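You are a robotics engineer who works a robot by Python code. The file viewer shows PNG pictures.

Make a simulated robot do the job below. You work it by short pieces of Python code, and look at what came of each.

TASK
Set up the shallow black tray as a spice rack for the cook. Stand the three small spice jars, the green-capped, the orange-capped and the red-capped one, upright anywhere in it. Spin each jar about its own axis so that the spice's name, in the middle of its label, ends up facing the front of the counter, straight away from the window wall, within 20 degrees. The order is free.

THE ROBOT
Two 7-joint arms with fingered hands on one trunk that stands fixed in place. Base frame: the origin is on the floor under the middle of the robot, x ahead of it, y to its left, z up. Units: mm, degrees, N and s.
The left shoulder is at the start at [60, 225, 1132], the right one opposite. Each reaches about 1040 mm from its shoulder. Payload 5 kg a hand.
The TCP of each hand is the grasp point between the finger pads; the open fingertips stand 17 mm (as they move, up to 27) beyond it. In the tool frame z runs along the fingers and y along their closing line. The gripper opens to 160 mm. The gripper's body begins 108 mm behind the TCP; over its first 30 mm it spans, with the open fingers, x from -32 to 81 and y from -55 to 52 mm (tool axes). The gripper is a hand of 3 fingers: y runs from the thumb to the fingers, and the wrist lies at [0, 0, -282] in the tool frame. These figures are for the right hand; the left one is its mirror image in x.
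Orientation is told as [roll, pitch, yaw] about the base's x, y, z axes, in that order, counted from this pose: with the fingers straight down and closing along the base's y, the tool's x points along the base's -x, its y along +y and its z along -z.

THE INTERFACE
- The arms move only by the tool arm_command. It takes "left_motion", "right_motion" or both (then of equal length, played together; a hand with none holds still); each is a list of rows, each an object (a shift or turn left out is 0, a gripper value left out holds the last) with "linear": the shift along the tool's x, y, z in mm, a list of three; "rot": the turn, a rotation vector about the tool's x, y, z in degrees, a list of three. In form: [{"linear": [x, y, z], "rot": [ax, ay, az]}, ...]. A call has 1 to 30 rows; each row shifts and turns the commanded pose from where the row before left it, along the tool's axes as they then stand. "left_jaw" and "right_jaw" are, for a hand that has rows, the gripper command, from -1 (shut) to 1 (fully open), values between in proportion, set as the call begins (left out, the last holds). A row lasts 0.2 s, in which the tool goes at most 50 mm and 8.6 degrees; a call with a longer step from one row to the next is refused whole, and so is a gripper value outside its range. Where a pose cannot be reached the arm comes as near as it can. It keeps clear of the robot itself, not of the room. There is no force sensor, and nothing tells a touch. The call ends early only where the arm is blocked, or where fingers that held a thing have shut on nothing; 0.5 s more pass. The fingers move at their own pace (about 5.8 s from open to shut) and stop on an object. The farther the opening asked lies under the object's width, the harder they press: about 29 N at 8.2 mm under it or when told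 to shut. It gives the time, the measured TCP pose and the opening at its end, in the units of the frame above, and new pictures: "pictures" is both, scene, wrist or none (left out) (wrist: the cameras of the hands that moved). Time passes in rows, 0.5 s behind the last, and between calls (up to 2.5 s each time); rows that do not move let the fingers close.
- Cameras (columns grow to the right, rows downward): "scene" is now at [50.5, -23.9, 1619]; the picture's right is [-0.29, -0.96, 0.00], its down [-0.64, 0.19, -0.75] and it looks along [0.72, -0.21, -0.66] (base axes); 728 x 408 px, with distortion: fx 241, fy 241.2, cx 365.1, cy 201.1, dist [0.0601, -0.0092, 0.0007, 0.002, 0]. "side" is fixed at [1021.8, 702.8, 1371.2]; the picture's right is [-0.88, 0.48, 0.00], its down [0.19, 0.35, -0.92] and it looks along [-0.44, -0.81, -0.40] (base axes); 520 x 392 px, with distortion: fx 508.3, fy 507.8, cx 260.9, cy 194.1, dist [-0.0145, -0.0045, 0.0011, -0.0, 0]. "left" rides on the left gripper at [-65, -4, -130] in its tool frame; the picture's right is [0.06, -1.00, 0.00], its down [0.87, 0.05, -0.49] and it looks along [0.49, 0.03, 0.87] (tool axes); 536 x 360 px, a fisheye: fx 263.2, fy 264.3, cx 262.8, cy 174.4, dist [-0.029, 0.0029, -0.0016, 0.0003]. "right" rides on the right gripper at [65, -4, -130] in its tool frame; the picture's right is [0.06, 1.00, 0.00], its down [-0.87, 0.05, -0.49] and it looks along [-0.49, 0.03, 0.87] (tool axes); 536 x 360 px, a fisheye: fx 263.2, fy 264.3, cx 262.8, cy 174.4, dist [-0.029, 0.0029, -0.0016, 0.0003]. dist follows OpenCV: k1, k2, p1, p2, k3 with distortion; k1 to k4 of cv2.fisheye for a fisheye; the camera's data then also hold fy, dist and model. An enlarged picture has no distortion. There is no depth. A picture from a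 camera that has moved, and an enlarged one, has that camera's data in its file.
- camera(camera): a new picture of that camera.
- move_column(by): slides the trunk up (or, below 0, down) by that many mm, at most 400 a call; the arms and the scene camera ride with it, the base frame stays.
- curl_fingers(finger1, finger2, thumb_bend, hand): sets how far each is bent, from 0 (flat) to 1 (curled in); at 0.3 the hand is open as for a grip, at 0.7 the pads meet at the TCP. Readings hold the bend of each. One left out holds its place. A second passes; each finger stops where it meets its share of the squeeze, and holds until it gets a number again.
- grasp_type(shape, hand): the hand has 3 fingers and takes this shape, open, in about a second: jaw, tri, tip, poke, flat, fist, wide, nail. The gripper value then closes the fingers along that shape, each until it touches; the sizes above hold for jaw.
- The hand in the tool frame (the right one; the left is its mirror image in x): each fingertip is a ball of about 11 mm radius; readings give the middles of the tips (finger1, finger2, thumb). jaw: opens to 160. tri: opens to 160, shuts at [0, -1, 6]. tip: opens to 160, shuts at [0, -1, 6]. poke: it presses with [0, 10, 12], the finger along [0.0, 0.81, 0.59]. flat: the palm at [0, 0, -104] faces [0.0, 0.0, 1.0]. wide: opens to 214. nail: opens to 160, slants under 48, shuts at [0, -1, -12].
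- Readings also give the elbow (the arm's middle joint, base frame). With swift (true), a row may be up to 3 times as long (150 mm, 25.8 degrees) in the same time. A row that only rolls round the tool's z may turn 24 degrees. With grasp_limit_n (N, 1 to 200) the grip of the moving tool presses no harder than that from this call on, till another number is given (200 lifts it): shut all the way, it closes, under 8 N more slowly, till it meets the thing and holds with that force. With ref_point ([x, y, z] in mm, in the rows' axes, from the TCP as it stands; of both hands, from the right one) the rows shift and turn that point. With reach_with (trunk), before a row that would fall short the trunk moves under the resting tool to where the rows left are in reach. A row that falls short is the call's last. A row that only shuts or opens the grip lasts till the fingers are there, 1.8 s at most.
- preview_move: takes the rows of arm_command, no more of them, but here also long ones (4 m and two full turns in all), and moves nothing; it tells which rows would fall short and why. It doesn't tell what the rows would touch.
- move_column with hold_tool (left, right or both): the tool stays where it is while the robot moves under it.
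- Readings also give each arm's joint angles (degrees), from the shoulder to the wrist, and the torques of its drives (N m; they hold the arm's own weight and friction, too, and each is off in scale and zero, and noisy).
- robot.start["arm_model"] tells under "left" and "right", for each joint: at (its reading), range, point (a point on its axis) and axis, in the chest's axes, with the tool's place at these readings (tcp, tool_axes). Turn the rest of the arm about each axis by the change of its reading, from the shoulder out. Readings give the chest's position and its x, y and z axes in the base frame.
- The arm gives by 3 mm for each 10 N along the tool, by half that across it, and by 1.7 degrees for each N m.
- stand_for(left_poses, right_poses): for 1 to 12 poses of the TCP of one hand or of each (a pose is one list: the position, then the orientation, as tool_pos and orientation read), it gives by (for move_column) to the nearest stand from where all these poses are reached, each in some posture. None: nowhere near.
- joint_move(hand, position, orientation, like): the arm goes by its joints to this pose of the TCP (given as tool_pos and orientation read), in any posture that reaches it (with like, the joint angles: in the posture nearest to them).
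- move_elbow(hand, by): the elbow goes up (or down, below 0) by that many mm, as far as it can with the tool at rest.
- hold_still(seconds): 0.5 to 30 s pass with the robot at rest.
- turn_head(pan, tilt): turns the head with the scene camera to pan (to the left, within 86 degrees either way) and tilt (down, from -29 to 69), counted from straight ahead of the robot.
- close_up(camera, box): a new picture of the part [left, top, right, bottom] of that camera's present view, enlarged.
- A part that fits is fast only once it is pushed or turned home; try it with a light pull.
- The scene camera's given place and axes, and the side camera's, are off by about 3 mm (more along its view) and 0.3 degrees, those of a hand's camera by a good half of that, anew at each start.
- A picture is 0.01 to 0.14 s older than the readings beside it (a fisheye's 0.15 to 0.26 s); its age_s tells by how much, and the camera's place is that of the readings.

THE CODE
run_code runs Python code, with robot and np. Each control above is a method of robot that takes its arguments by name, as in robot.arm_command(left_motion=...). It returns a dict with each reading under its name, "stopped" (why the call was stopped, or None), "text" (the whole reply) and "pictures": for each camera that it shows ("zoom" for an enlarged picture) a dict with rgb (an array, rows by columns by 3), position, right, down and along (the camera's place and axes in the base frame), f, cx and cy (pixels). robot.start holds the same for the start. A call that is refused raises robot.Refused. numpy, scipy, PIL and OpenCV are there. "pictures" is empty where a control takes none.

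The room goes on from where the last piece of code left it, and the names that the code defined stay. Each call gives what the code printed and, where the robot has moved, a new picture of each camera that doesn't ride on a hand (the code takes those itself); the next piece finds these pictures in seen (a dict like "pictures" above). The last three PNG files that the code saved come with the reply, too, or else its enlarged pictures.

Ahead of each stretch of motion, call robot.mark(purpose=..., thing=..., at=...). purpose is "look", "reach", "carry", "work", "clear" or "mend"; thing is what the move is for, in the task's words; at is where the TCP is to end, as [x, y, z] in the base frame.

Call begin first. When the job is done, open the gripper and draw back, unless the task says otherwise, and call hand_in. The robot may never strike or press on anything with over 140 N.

Request:
begin()

```text
The code runs in /workdir/runs/start0.
time_s: 0.0
left_tool_pos: [503.6, 282.3, 1155.4]
left_orientation: [0.0, -0.1, -0.1]
left_finger_gap: 160.1
left_shape: jaw
left_bend: [0.3, 0.3, 0.3]
left_fingertips: [[-15.3, 90.8, 5.3], [14.6, 91.5, 5.5], [0.4, -92.3, 4.5]]
left_joint angles: [-7.9, 8.8, -1.5, 101.1, -46.1, 87.4, 77.4]
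left_joint torques: [-6.56, -14.68, 3.63, -8.38, 0.19, 0.1, 0.04]
left_elbow: [159.7, 350.0, 1503.7]
right_tool_pos: [520.3, -115.1, 1172.1]
right_orientation: [0.0, 0.1, 0.0]
right_finger_gap: 160.0
right_shape: jaw
right_bend: [0.3, 0.3, 0.3]
right_fingertips: [[14.9, 90.2, 6.6], [-14.5, 90.0, 6.3], [0.8, -91.3, 5.1]]
right_joint angles: [-18.5, 18.9, 8.2, 94.5, -48.4, 91.9, -84.2]
right_joint torques: [-4.5, -17.98, 6.45, -10.5, -0.09, 0.11, -0.12]
right_elbow: [217.0, -299.0, 1497.7]
trunk travel left (down, up): [-520.0, 70.0]
chest position: [-0.1, -0.5, 1131.6]
chest axes: [[1.0, 0.0, -0.0001], [0.0, 1.0, 0.0], [0.0001, 0.0, 1.0]]
head pan, tilt: [-16.6, 41.6]
at 0 s; pictures: scene, side
```

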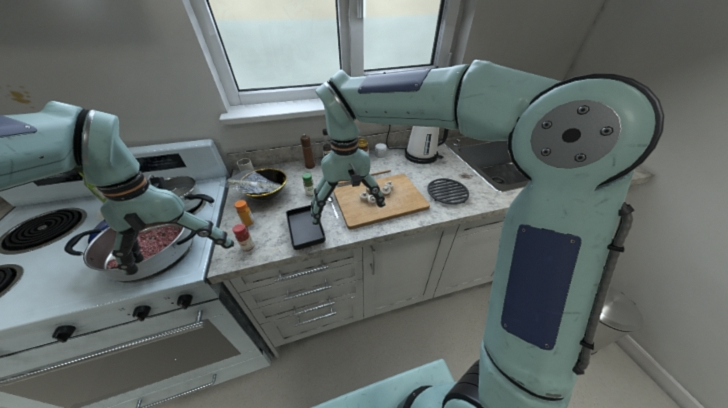

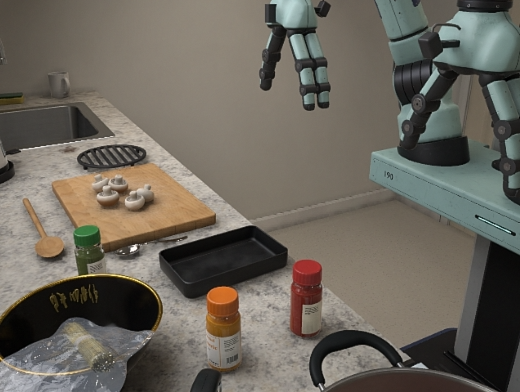

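```python
from PIL import Image
import cv2
print(robot.start.keys())
print(robot.start['arm_model'])
for k,v in robot.start['pictures'].items():
    print(k,{a:b for a,b in v.items() if a!='rgb'})
z1=robot.close_up(camera='scene',box=[210,140,370,270])
z2=robot.close_up(camera='side',box=[140,200,350,390])
z3=robot.close_up(camera='side',box=[40,210,140,300])
for z in (z1,z2,z3):
    print({a:(b if a!='rgb' else b.shape) for a,b in z['pictures']['zoom'].items()})
```

```text
dict_keys(['stopped', 'text', 'time_s', 'left_tool_pos', 'left_orientation', 'left_finger_gap', 'left_shape', 'left_bend', 'left_fingertips', 'left_joint angles', 'left_joint torques', 'left_elbow', 'right_tool_pos', 'right_orientation', 'right_finger_gap', 'right_shape', 'right_bend', 'right_fingertips', 'right_joint angles', 'right_joint torques', 'right_elbow', 'trunk travel left (down, up)', 'chest position', 'chest axes', 'head pan, tilt', 'pictures', 'arm_model'])
{'left': {'at': [-7.93, 8.84, -1.46, 101.1, -46.12, 87.38, 77.45], 'range': [[-129.0, 129.0], [-84.0, 118.0], [-147.0, 147.0], [2.0, 147.0], [-164.0, 164.0], [-164.0, 164.0], [-172.0, 172.0]], 'point': [[59.9, 166.2, -160.3], [59.9, 224.8, 0.1], [78.3, 263.2, 112.8], [159.3, 346.7, 371.7], [278.1, 333.4, 374.5], [502.5, 281.6, 306.2], [502.5, 281.6, 236.2]], 'axis': [[-0.0001, 0.3429, 0.9394], [0.138, 0.9304, -0.3396], [-0.1522, -0.3189, -0.9355], [0.113, 0.9347, -0.337], [-0.9342, 0.2154, 0.2843], [-0.1883, 0.8452, 0.5002], [0.0, 0.0, 1.0]], 'slides': [False, False, False, False, False, False, False], 'tcp': [502.5, 281.6, 24.4], 'tool_axes': [[-1.0, 0.0, 0.0], [0.0, 1.0, 0.0], [0.0, 0.0, -1.0]]}, 'right': {'at': [-18.52, 18.89, 8.18, 94.49, -48.38, 91.92, -84.19], 'range': [[-129.0, 129.0], [-84.0, 118.0], [-147.0, 147.0], [2.0, 147.0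], [-164.0, 164.0], [-164.0, 164.0], [-172.0, 172.0]], 'point': [[59.9, -166.3, -160.4], [59.9, -224.9, 0.1], [96.9, -252.3, 111.4], [216.0, -296.3, 365.3], [322.8, -243.4, 375.3], [518.9, -115.4, 321.3], [518.9, -115.4, 251.3]], 'axis': [[0.0001, 0.3429, -0.9394], [-0.3177, 0.8907, 0.3252], [0.307, -0.2278, 0.9241], [-0.4422, 0.8256, 0.3505], [0.8162, 0.5324, -0.2246], [-0.0869, 0.862, -0.4994], [0.0, 0.0009, -1.0]], 'slides': [False, False, False, False, False, False, False], 'tcp': [518.9, -115.2, 39.6], 'tool_axes': [[-1.0, 0.0008, 0.0], [0.0008, 1.0, 0.0009], [0.0, 0.0009, -1.0]]}}
scene {'position': array([  50.5,  -23.9, 1619. ]), 'right': array([-2.858e-01, -9.583e-01,  1.000e-04]), 'down': array([-0.6363,  0.1897, -0.7478]), 'along': array([ 0.7166, -0.2137, -0.664 ]), 'f': 241.0, 'cx': 365.1, 'cy': 201.1, 'fy': 241.2, 'dist': array([ 0.0601, -0.0092,  0.0007,  0.002 ,  0.    ]), 'model': 'radial', 'age_s': 0.094}
right {'position': array([ 454.2, -118.2, 1301.3]), 'right': array([-6.140e-02,  9.981e-01,  7.000e-04]), 'down': array([0.8695, 0.0531, 0.4911]), 'along': array([ 0.4901,  0.0308, -0.8711]), 'f': 263.2, 'cx': 262.8, 'cy': 174.4, 'fy': 264.3, 'dist': array([-0.029 ,  0.0029, -0.0016,  0.0003]), 'model': 'fisheye', 'age_s': 0.204}
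left {'position': array([ 568. ,  277.8, 1286.9]), 'right': array([-6.33e-02, -9.98e-01,  7.00e-04]), 'down': array([-0.8686,  0.0555,  0.4924]), 'along': array([-0.4914,  0.0305, -0.8704]), 'f': 263.2, 'cx': 262.8, 'cy': 174.4, 'fy': 264.3, 'dist': array([-0.029 ,  0.0029, -0.0016,  0.0003]), 'model': 'fisheye', 'age_s': 0.211}
side {'position': array([1021.8,  702.8, 1371.2]), 'right': array([-0.8786,  0.4775,  0.    ]), 'down': array([ 0.1899,  0.3494, -0.9175]), 'along': array([-0.4382, -0.8061, -0.3977]), 'f': 508.3, 'cx': 260.9, 'cy': 194.1, 'fy': 507.8, 'dist': array([-0.0145, -0.0045,  0.0011, -0.    ,  0.    ]), 'model': 'radial', 'age_s': 0.097}
{'position': array([  50.5,  -23.9, 1619. ]), 'right': array([-2.858e-01, -9.583e-01,  1.000e-04]), 'down': array([-0.6363,  0.1897, -0.7478]), 'along': array([ 0.7166, -0.2137, -0.664 ]), 'f': 761.7, 'cx': 596.7, 'cy': 192.1, 'age_s': 0.094, 'rgb': (409, 728, 3)}
{'position': array([1021.8,  702.8, 1371.2]), 'right': array([-0.8786,  0.4775,  0.    ]), 'down': array([ 0.1899,  0.3494, -0.9175]), 'along': array([-0.4382, -0.8061, -0.3977]), 'f': 1044.8, 'cx': 292.6, 'cy': -12.2, 'age_s': 0.097, 'rgb': (392, 520, 3)}
{'position': array([1021.8,  702.8, 1371.2]), 'right': array([-0.8786,  0.4775,  0.    ]), 'down': array([ 0.1899,  0.3494, -0.9175]), 'along': array([-0.4382, -0.8061, -0.3977]), 'f': 2201.4, 'cx': 1001.8, 'cy': -68.6, 'age_s': 0.097, 'rgb': (392, 520, 3)}
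at 0 s; pictures: 002_zoom.png, 003_zoom.png, 004_zoom.png
```

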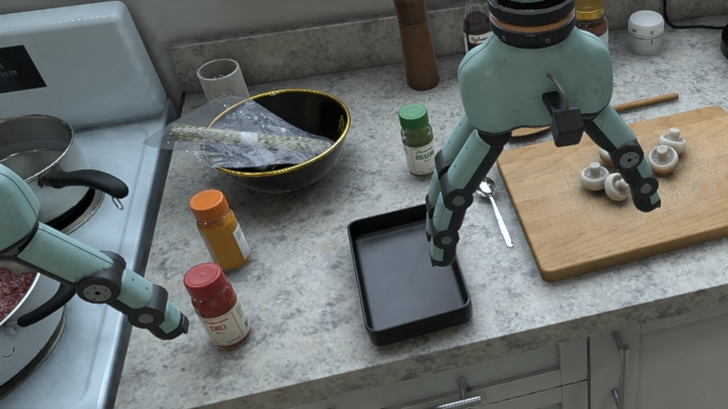

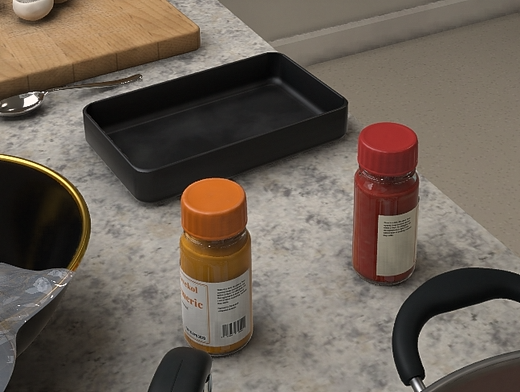

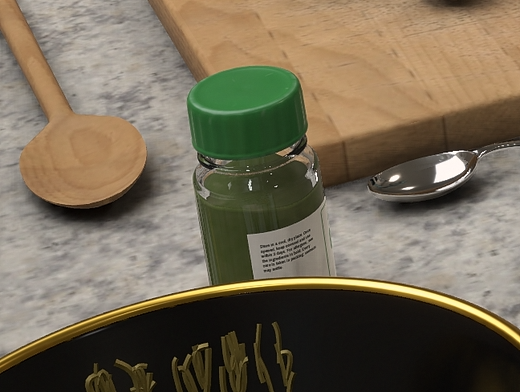

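```python
def Z(cam,box):
    return robot.close_up(camera=cam,box=box)['pictures']['zoom']
def save(name,*ps,s=1):
    ims=[(p['rgb'] if isinstance(p,dict) else p) for p in ps]
    h=max(i.shape[0] for i in ims)
    im=np.hstack([np.pad(i,((0,h-i.shape[0]),(0,0),(0,0))) for i in ims]).astype(np.uint8)
    if s!=1: im=cv2.resize(im,None,fx=s,fy=s,interpolation=cv2.INTER_CUBIC)
    Image.fromarray(im).save(name)
sA=Z('scene',[200,190,320,258]); sB=Z('scene',[260,160,380,228])
L0=robot.camera(camera='left')['pictures']['left'];R0=robot.camera(camera='right')['pictures']['right']
save('a.png',sA,s=2);save('b.png',sB,s=2);save('c.png',L0,R0,s=1.6)
```

```text
at 0 s; pictures: a.png, b.png, c.png
```

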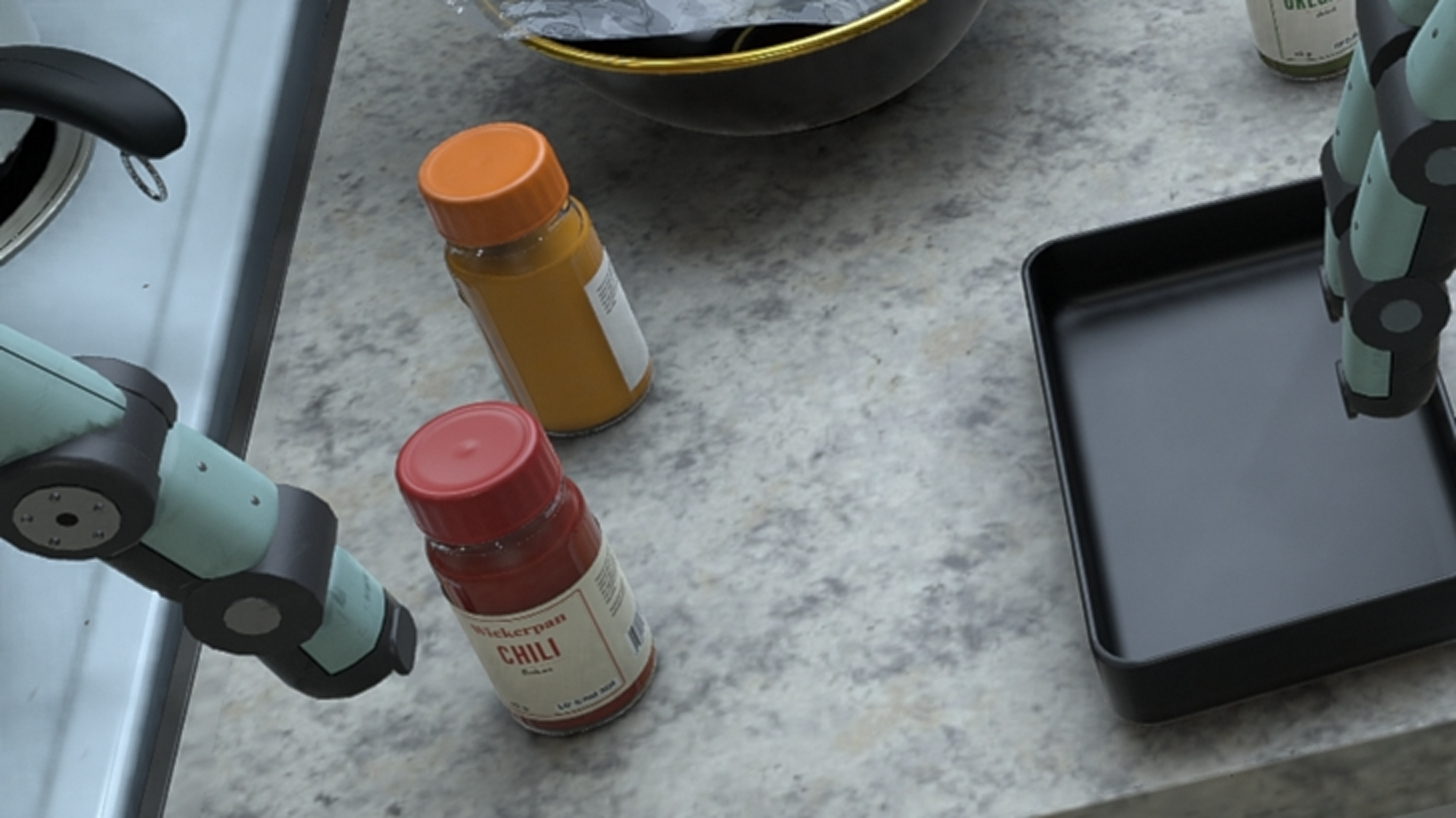

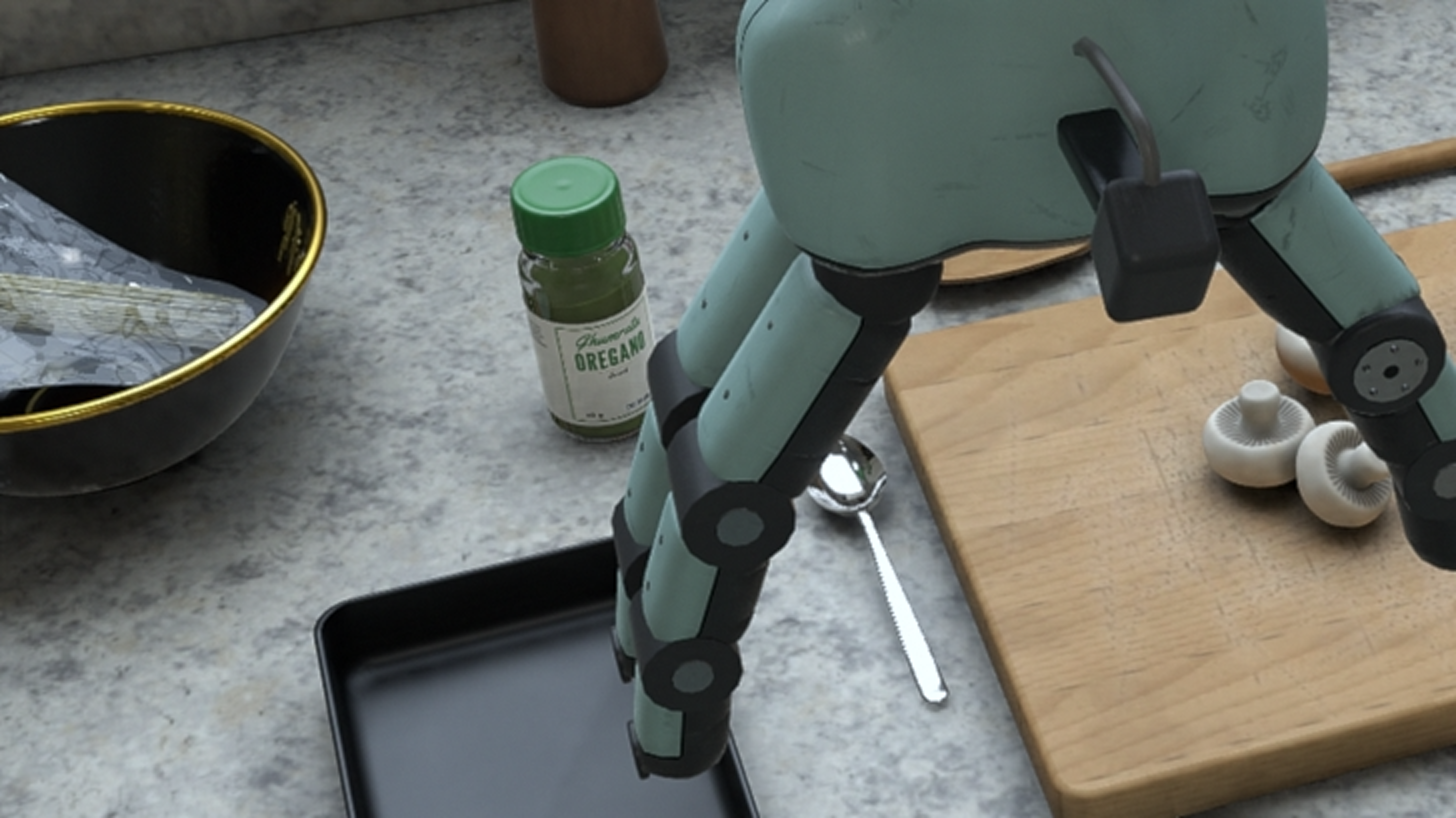

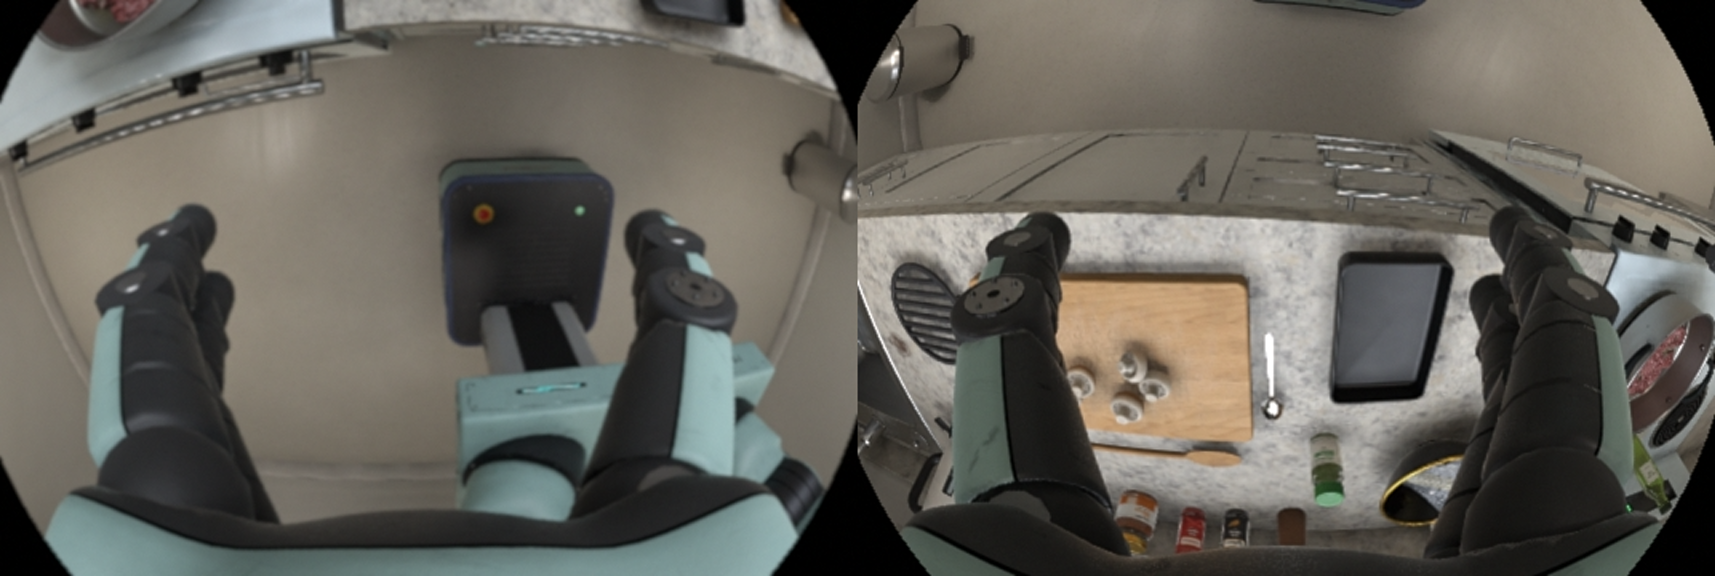

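```python
def ray(p,u,v):
    f=p['f'];fy=p.get('fy',f)
    K=np.array([[f,0,p['cx']],[0,fy,p['cy']],[0,0,1.]])
    pt=np.array([[[u,v]]],float)
    m=p.get('model')
    if m=='fisheye': x,y=cv2.fisheye.undistortPoints(pt,K,np.array(p['dist'],float))[0,0]
    elif m: x,y=cv2.undistortPoints(pt,K,np.array(p['dist'],float))[0,0]
    else: x,y=(u-p['cx'])/f,(v-p['cy'])/fy
    d=x*np.array(p['right'])+y*np.array(p['down'])+np.array(p['along'])
    return np.array(p['position'],float),d/np.linalg.norm(d)
def proj(p,P):
    P=np.atleast_2d(np.array(P,float))-p['position']
    c=np.stack([P@p['right'],P@p['down'],P@p['along']],1)
    f=p['f'];fy=p.get('fy',f)
    K=np.array([[f,0,p['cx']],[0,fy,p['cy']],[0,0,1.]])
    m=p.get('model')
    if m=='fisheye': return cv2.fisheye.projectPoints(c[None],np.zeros(3),np.zeros(3),K,np.array(p['dist'],float))[0][0]
    return cv2.projectPoints(c,np.zeros(3),np.zeros(3),K,np.array(p['dist'],float) if m else None)[0][:,0]
def tri(*rs):
    A=np.zeros((3,3));b=np.zeros(3)
    for o,d in rs:
        M=np.eye(3)-np.outer(d,d);A+=M;b+=M@o
    P=np.linalg.solve(A,b)
    return P.round(1),[round(float(np.linalg.norm(np.cross(P-o,d))),1) for o,d in rs]
def onz(r,z):
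    o,d=r;return (o+d*(z-o[2])/d[2]).round(1)
p1,p2,p3=[z['pictures']['zoom'] for z in (z1,z2,z3)]
print('orange',tri(ray(sA,242,81.5),ray(p2,213,194)))
print('red',tri(ray(sA,235.5,223.5),ray(p2,388,136)))
print('green',tri(ray(sB,283,92.5),ray(p3,244,91)))
# tray rim corners
print('tray back left',tri(ray(p1,349,224),ray(p2,139,173)))
print('tray front left',tri(ray(p1,370,334),ray(p2,349,103)))
print('tray front right',tri(ray(p1,471,305),ray(p2,278,52)))
zs={}
zs['side_o']=Z('side',[175,280,275,380]);zs['side_r']=Z('side',[260,250,355,345]);zs['side_t']=Z('side',[150,205,300,310])
save('a.png',zs['side_o'],zs['side_r'],s=1.8);save('b.png',zs['side_t'],s=2)
zs['R']=Z('right',[265,140,405,330]);save('c.png',zs['R'],s=2.5)
```

```text
orange (array([ 817.5,  227.1, 1016.4]), [1.2, 1.2])
red (array([ 692.2,  221.5, 1016.6]), [2.0, 2.0])
green (array([ 928.8,  -26. , 1015.1]), [2.0, 2.0])
tray back left (array([811.4,  79.3, 942.7]), [0.5, 0.5])
tray front left (array([623.9,  66.4, 943.9]), [0.8, 0.8])
tray front right (array([631.8, -46.3, 943.4]), [2.4, 2.4])
at 0 s; pictures: a.png, b.png, c.png
```

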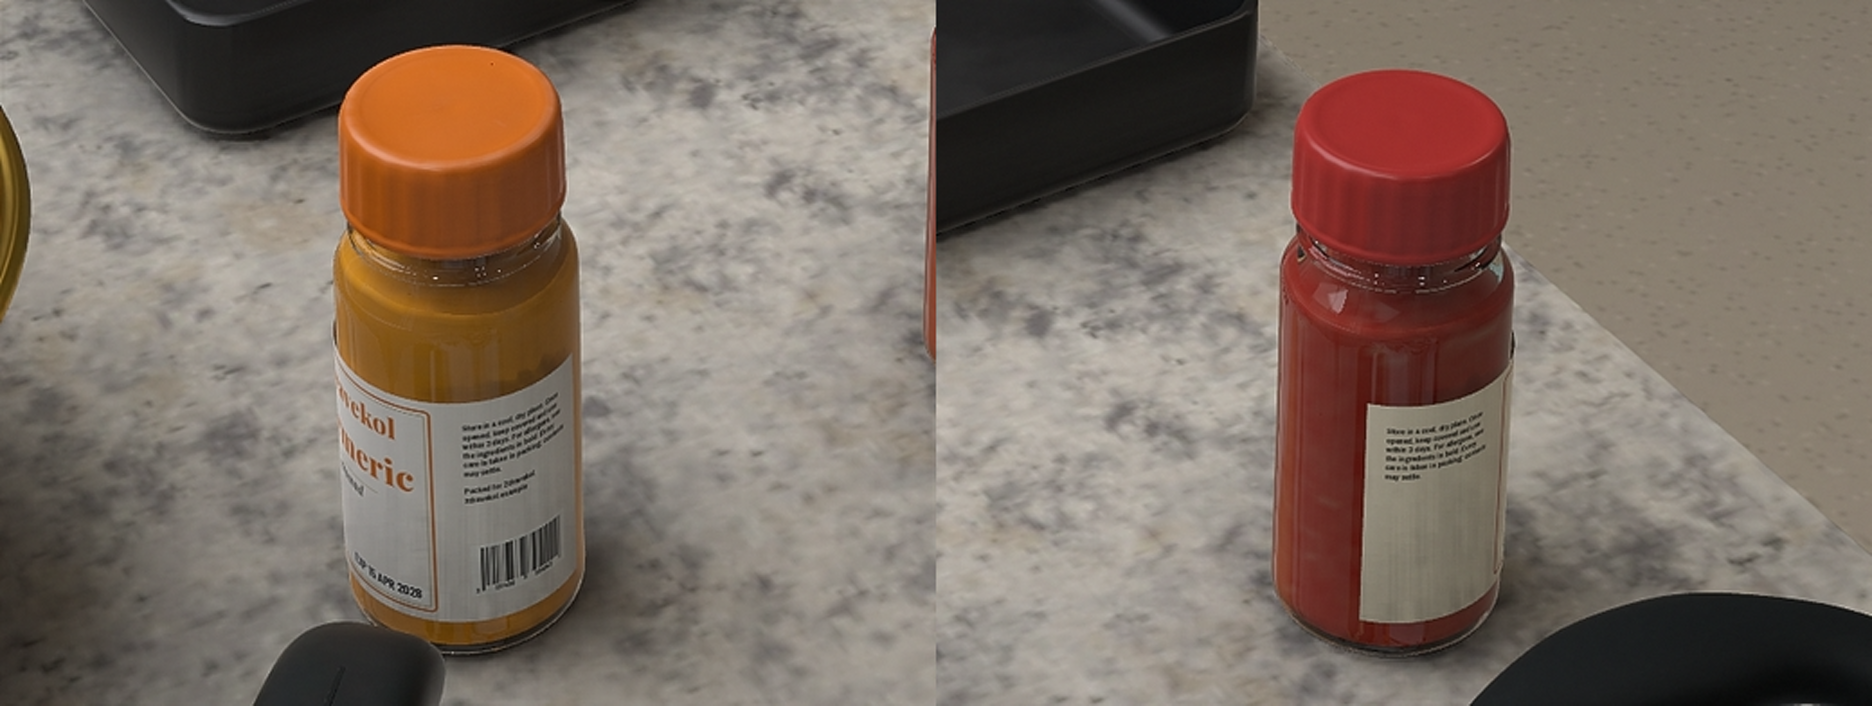

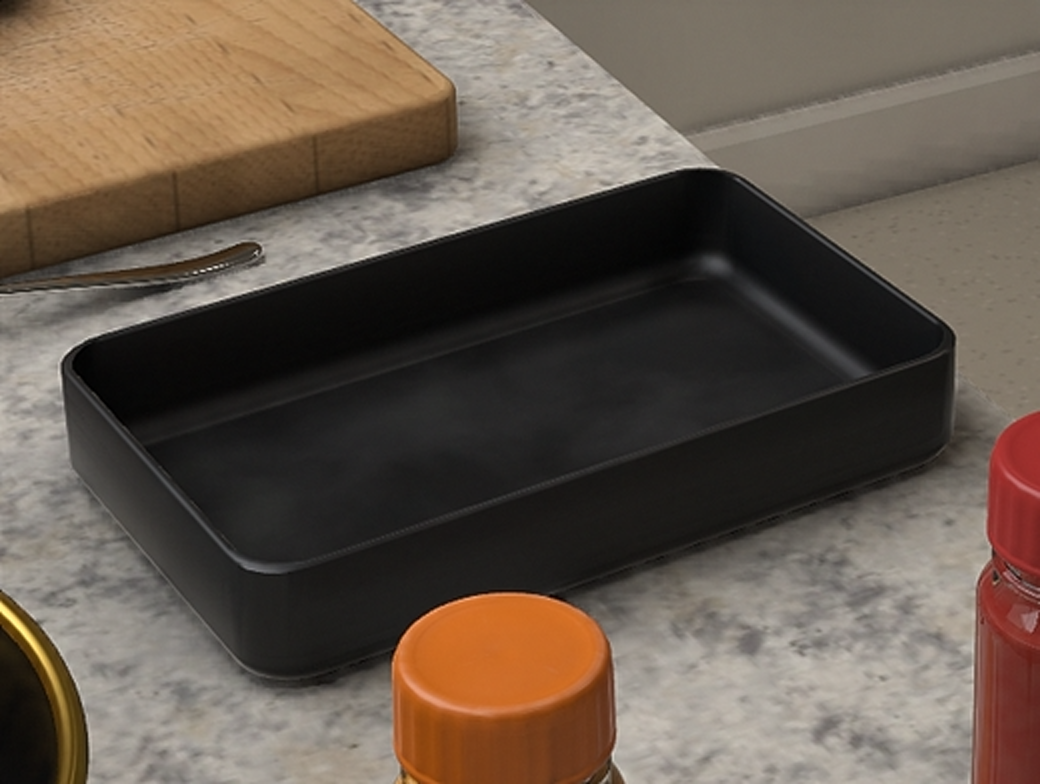

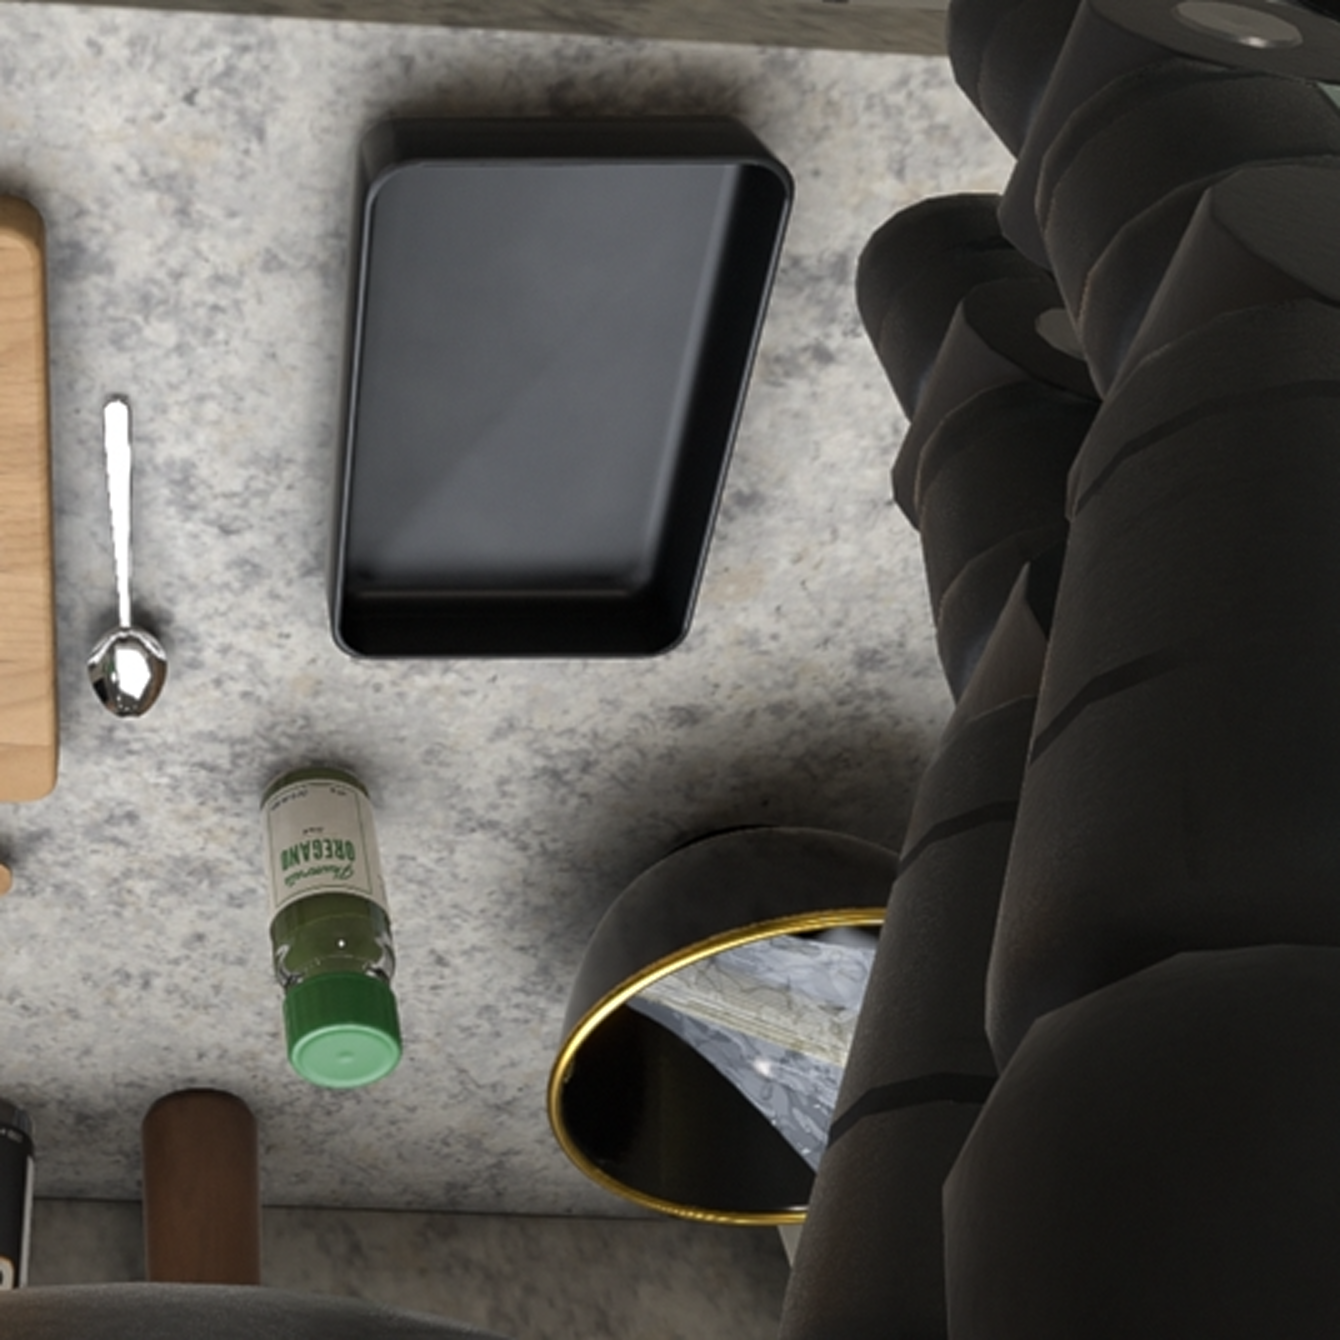

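```python
R=zs['R'];so=zs['side_o'];sr=zs['side_r'];st=zs['side_t']
print('green',tri(ray(sB,283,92.5),ray(p3,244,91),ray(R,345/2.5,1056/2.5)))
print('orange',tri(ray(sA,242,81.5),ray(so,451/1.8,104/1.8)))
print('red',tri(ray(sA,235.5,223.5),ray(sr,(1403-936)/1.8,121/1.8)))
for n,(u,v) in dict(fr=(368,160),fl=(797,160),bl=(684,657),br=(331,657)).items(): print(n,onz(ray(R,u/2.5,v/2.5),943))
print('spoon end',tri(ray(R,117/2.5,398/2.5),ray(sB,937/2,702/2),ray(st,260/2,249/2)))
for z in (905,910,915):
    print(z,'edge R',onz(ray(R,100/2.5,6/2.5),z),onz(ray(R,940/2.5,57/2.5),z),'back',onz(ray(R,40/2.5,1197/2.5),z),onz(ray(R,680/2.5,1219/2.5),z))
    print('  side',onz(ray(st,525/2,0),z),onz(ray(sr,(1872-936)/1.8,545/1.8),z),'scene',onz(ray(sA,1040/2,815/2),z),onz(ray(sA,1456/2,722/2),z))
    print('  red bottom',onz(ray(sr,(1386-936)/1.8,657/1.8),z),onz(ray(sA,600/2,728/2),z),'orange bottom',onz(ray(so,468/1.8,655/1.8),z),onz(ray(sA,600/2,430/2),z))
for n,p,w,P in (('o cap',so,225/1.8,[817.5,227,1005]),('o body',so,243/1.8,[817.5,227,960]),('r cap',sr,217/1.8,[692,221,1005]),('r body',sr,232/1.8,[692,221,960])):
    print(n,w*((np.array(P)-p['position'])@p['along'])/p['f'])
def unwrap(p,c,r,z0=905,z1=1020,s=4):
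    az=np.radians(np.arange(0,360,1/s));zz=np.arange(z1,z0,-0.4)
    A,Zz=np.meshgrid(az,zz)
    P=np.stack([c[0]+r*np.cos(A),c[1]+r*np.sin(A),Zz],-1)
    uv=proj(p,P.reshape(-1,3)).reshape(*A.shape,2).astype(np.float32)
    im=cv2.remap(p['rgb'].astype(np.uint8),uv[...,0],uv[...,1],cv2.INTER_CUBIC)
    vis=((p['position']-P)[...,0]*np.cos(A)+(p['position']-P)[...,1]*np.sin(A))>0
    im[~vis]=0
    for a in range(0,360,10):
        cv2.line(im,(a*s,0),(a*s,6 if a%30 else 12),(255,255,0),1)
        if a%30==0: cv2.putText(im,str(a),(a*s+2,22),0,0.45,(255,255,0),1)
    return im
J=dict(o=[817.5,227.1],r=[692.2,221.5],g=[928.8,-26])
save('a.png',np.vstack([unwrap(so,J['o'],22),unwrap(sA,J['o'],22)]))
save('b.png',np.vstack([unwrap(sr,J['r'],22),unwrap(sA,J['r'],22)]))
save('c.png',np.vstack([unwrap(p3,J['g'],22),unwrap(sB,J['g'],22),unwrap(R,J['g'],22)]))
```

```text
green (array([ 929.3,  -23.9, 1017.3]), [2.9, 3.0, 3.4])
orange (array([ 817.5,  227.3, 1016.1]), [1.5, 1.5])
red (array([ 692.2,  221.6, 1016.5]), [2.2, 2.2])
fr [635.4 -44.8 943. ]
fl [628.1  74.7 943. ]
bl [820.1  90.2 943. ]
br [827.5 -31.2 943. ]
spoon end (array([ 739.6, -111.1,  915.9]), [2.2, 2.5, 2.4])
905 edge R [ 609.2 -121.9  905. ] [610.  127.8 905. ] back [1257.4 -122.9  905. ] [1258.8  208.9  905. ]
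  side [ 596.  -245.1  905. ] [593.8 249.8 905. ] scene [611.7  94.1 905. ] [610.2 -27.6 905. ]
  red bottom [695.9 232.2 905. ] [681.5 219.  905. ] orange bottom [822.  239.5 905. ] [809.5 225.3 905. ]
910 edge R [ 607.3 -121.8  910. ] [608.1 124.7 910. ] back [1247.2 -122.9  910. ] [1248.6  204.8  910. ]
  side [ 600.6 -234.9  910. ] [598.4 254.6 910. ] scene [607.8  93.3 910. ] [606.3 -27.6 910. ]
  red bottom [699.4 237.3 910. ] [677.  217.3 910. ] orange bottom [824.1 244.4 910. ] [804.2 223.6 910. ]
915 edge R [ 605.3 -121.8  915. ] [606.1 121.6 915. ] back [1237.1 -122.8  915. ] [1238.4  200.7  915. ]
  side [ 605.2 -224.7  915. ] [603.  259.5 915. ] scene [603.9  92.5 915. ] [602.4 -27.6 915. ]
  red bottom [702.9 242.3 915. ] [672.6 215.6 915. ] orange bottom [826.3 249.4 915. ] [798.8 221.8 915. ]
o cap 38.95338344917901
o body 43.28655122393472
r cap 39.146809692445125
r body 42.95668670239919
at 0 s; pictures: a.png, b.png, c.png
```

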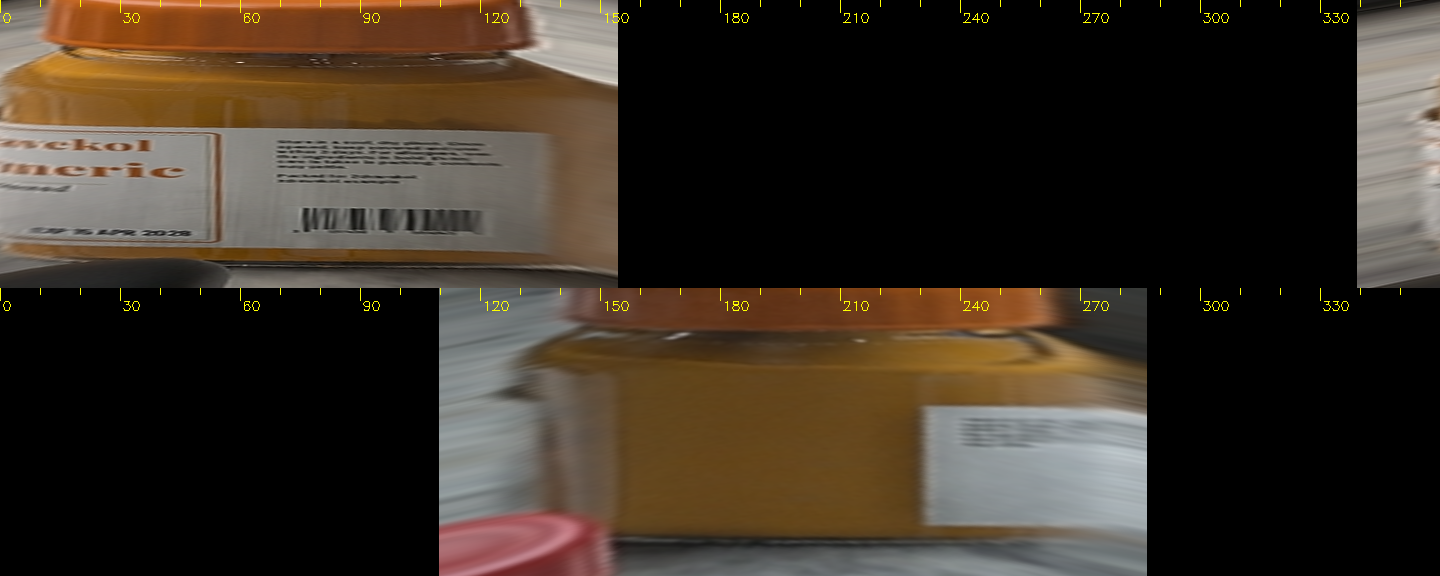

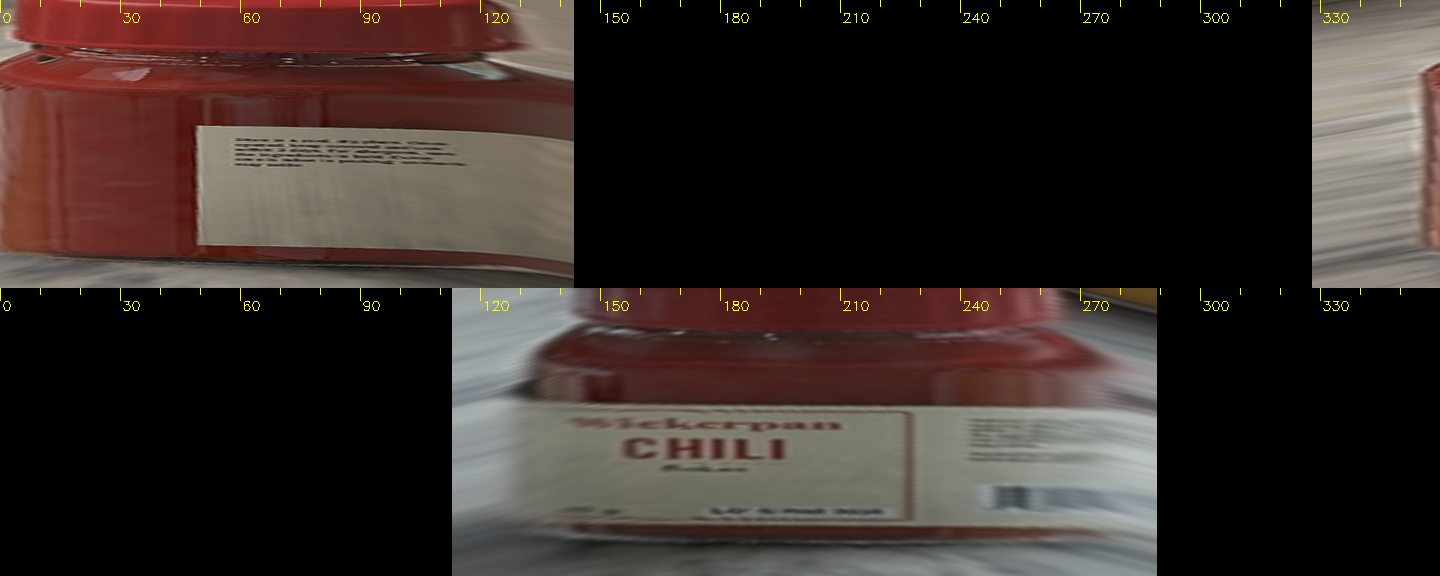

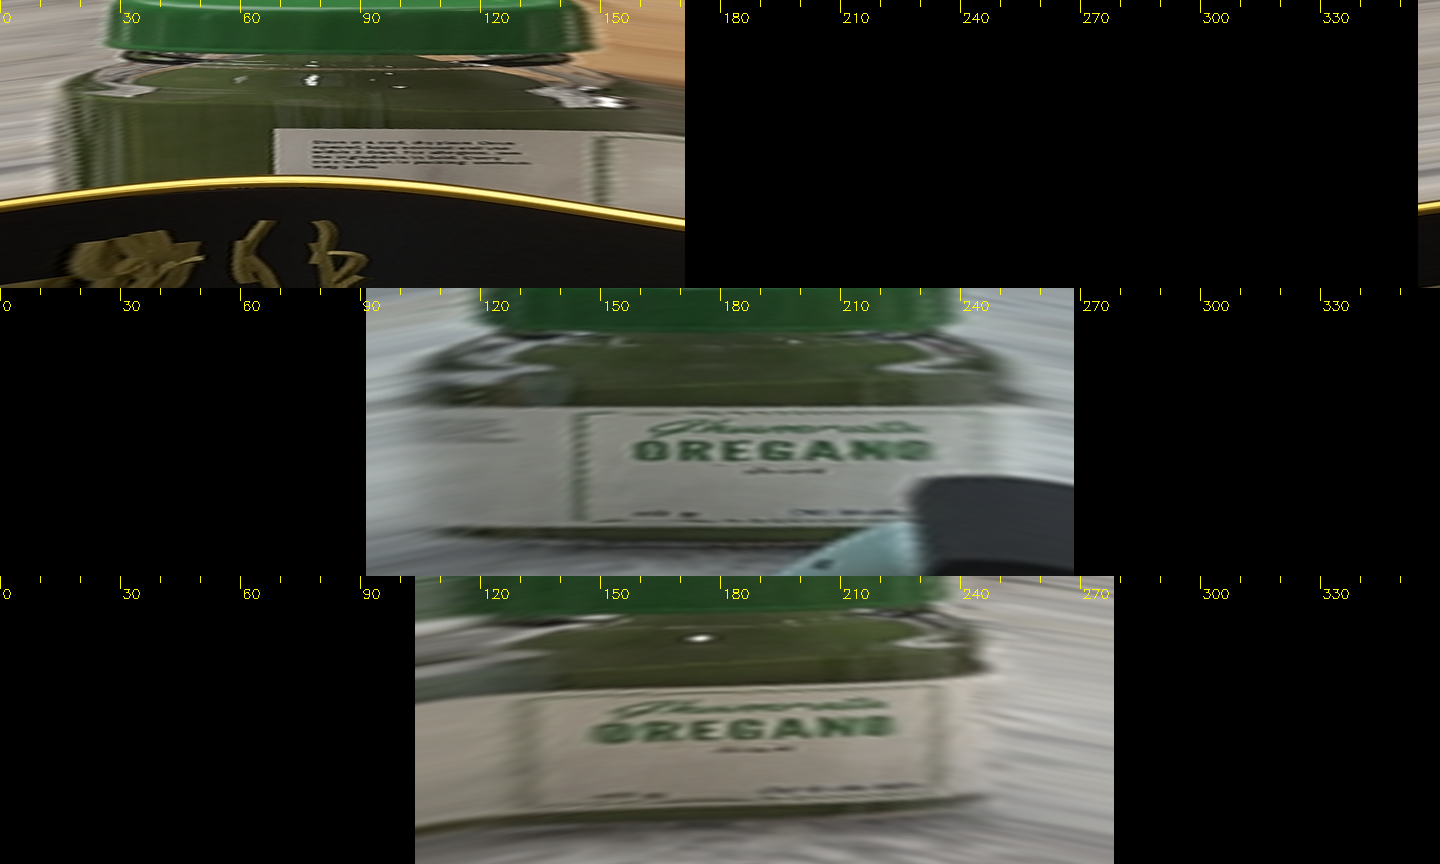

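```python
from scipy.spatial.transform import Rotation as Ro, Slerp
from scipy.interpolate import PchipInterpolator
B=np.diag([-1.,1,-1])
def Rm(o): return Ro.from_euler('xyz',o,degrees=True).as_matrix()@B
state=dict(robot.start)
def upd(r):
    state.update({k:v for k,v in r.items() if k!='pictures'});return r
def pose(h): return np.array(list(state[h+'_tool_pos'])+list(state[h+'_orientation']),float)
def rows_from(poses):
    rows=[]
    for a,b in zip(poses[:-1],poses[1:]):
        Ra,Rb=Rm(a[3:]),Rm(b[3:])
        rows.append(dict(linear=[float(x) for x in Ra.T@(b[:3]-a[:3])],rot=[float(x) for x in Ro.from_matrix(Ra.T@Rb).as_rotvec(degrees=True)]))
    return rows
def path(p0,wps,v=36,w=7.5,nmin=2):
    W=np.array([p0]+list(wps),float)
    W[0,5]+=360*np.round((W[1,5]-W[0,5])/360)
    d=np.maximum(np.linalg.norm(np.diff(W[:,:3],axis=0),axis=1)/v,np.linalg.norm(np.diff(W[:,3:],axis=0),axis=1)/w)
    t=np.r_[0,np.cumsum(d)]
    F=PchipInterpolator(t,W);tt=np.linspace(0,t[-1],600);Q=F(tt)
    c=np.r_[0,np.cumsum(np.maximum(np.linalg.norm(np.diff(Q[:,:3],axis=0),axis=1)/v,np.linalg.norm(np.diff(Q[:,3:],axis=0),axis=1)/w))]
    n=nmin
    while True:
        k=np.arange(n);sp=np.minimum(1,np.minimum(k+1,n-k)/3.)
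        if sp.sum()>=c[-1]:break
        n+=1
    s=np.r_[0,np.cumsum(sp)]/sp.sum()*c[-1]
    return F(np.interp(s,c,tt))
def show(h,r):
    print('stopped',r['stopped'],'t',r['time_s'])
    for k in ('tool_pos','orientation','finger_gap','fingertips','joint angles','elbow'): print(' ',k,r.get(h+'_'+k))
def go(h,wps,gap=None,v=36,w=7.5,pictures='none',**kw):
    rows=rows_from(path(pose(h),wps,v,w))
    a={h+'_motion':rows}
    if gap is not None:a[h+'_jaw']=gap/80-1
    if pictures!='none':a['pictures']=pictures
    r=upd(robot.arm_command(**a,**kw));print(len(rows),'rows');show(h,r);return r
def tcp_for(c,o,dz=12,dy=0):
    return np.r_[np.array(c,float)-Rm(o)@np.array([0,dy,dz]),o]
print(Rm([0,-45,13]))
for z in (970,980,990):
    print(z,[onz(ray(R,u/2.5,v/2.5),z)[:2] for u,v in ((550,1100),(620,990),(870,912))],[onz(ray(sB,u/2,v/2),z)[:2] for u,v in ((326,215),(260,335),(20,425))])
Gg=tcp_for([929,-22,967],[0,-45,13]);Gp=tcp_for([784,6,970],[0,-45,-4])
Gpre=tcp_for([929,-22,967],[0,-45,13],dz=110)
P=path(pose('right'),[Gpre]);print(len(P),Gpre,Gg)
print(robot.preview_move(right_motion=rows_from(np.array([pose('right'),Gpre,Gg,Gg+[0,0,50,0,0,0],Gp+[0,0,50,0,0,0],Gp])))['text'])
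Rg=tcp_for([692,222,1006],[0,-5,-22]);Rp=tcp_for([727,20,1009],[0,-5,-18])
Og=tcp_for([817,227,1006],[0,-12,-10]);Op=tcp_for([670,34,1009],[0,-12,-191])
up=np.array([0,0,55,0,0,0])
print(robot.preview_move(left_motion=rows_from(np.array([pose('left'),Rg+up,Rg,Rg+up,Rp+up,Rp,Rp+up,Og+up,Og]+[Og+up+(Op-Og)*k/8 for k in range(9)]+[Op,Op+2*up])))['text'])
```

```text
[[-6.88983680e-01 -2.24951054e-01  6.88983680e-01]
 [-1.59064416e-01  9.74370065e-01  1.59064416e-01]
 [-7.07106781e-01  1.38777878e-17 -7.07106781e-01]]
970 [array([1040.5,   81. ]), array([966.6,  93. ]), array([915.1, 173. ])] [array([1004.1,   61.8]), array([936.2,  88.4]), array([908.4, 169.8])]
980 [array([1022.8,   75. ]), array([951.1,  86.6]), array([901.2, 164.2])] [array([989.4,  60.5]), array([922.6,  86.7]), array([895.2, 166.8])]
990 [array([1005.1,   69. ]), array([935.7,  80.2]), array([887.3, 155.5])] [array([974.7,  59.2]), array([908.9,  84.9]), array([881.9, 163.8])]
14 [ 853.21179518  -39.49708576 1044.78174593    0.          -45.
   13.        ] [920.73219584 -23.90877299 975.48528137   0.         -45.
  13.        ]
every row is in reach
right fingertips at the last pose, as now bent (base frame): [[775.0, 97.0, 963.0], [796.0, 95.0, 984.0], [772.0, -86.0, 975.0]]
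every row is in reach
left fingertips at the last pose, as now bent (base frame): [[639.0, -53.0, 1129.0], [668.0, -59.0, 1122.0], [688.0, 123.0, 1126.0]]
at 0 s; pictures: scene, side
```

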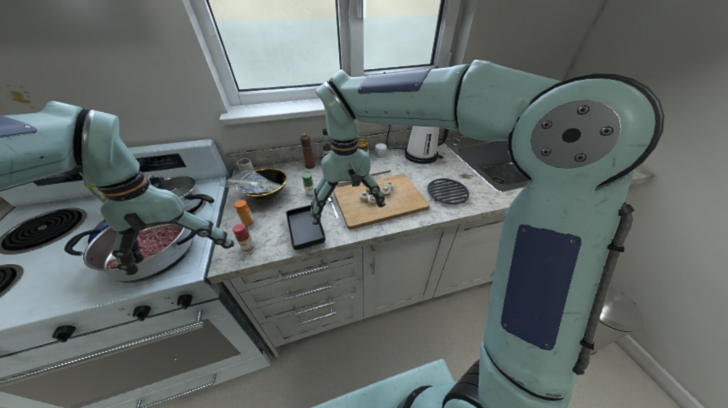

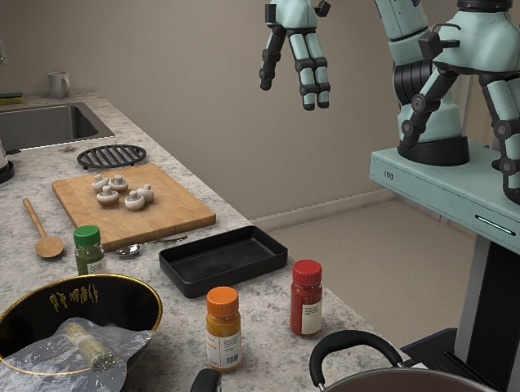

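```python
robot.mark(purpose='reach',thing='green-capped spice jar',at=[float(x) for x in Gg[:3]])
r=go('right',[Gpre],gap=76,pictures='wrist')
W1=robot.camera(camera='right')['pictures']['right']
W1z=Z('right',[170,120,370,330])
save('a.png',W1,s=2);save('b.png',W1z,s=2)
print(proj(W1z,[[929,-22,1016],[929,-22,967],[929,-22,914]])*2)
```

```text
13 rows
stopped None t 3.1
  tool_pos [850.6, -39.8, 1044.2]
  orientation [0.0, -44.7, 13.1]
  finger_gap 75.8
  fingertips [[15.3, 47.6, 5.9], [-14.6, 48.7, 5.9], [-0.3, -50.4, 4.4]]
  joint angles [-16.0, 46.8, -0.4, 81.5, -62.9, 21.7, -50.8]
  elbow [367.6, -226.3, 1395.5]
[[ 476.71558722  178.35995584]
 [ 487.60421554  -34.75391711]
 [ 498.11939404 -240.55857407]]
at 3 s; pictures: scene, side, a.png, b.png
```

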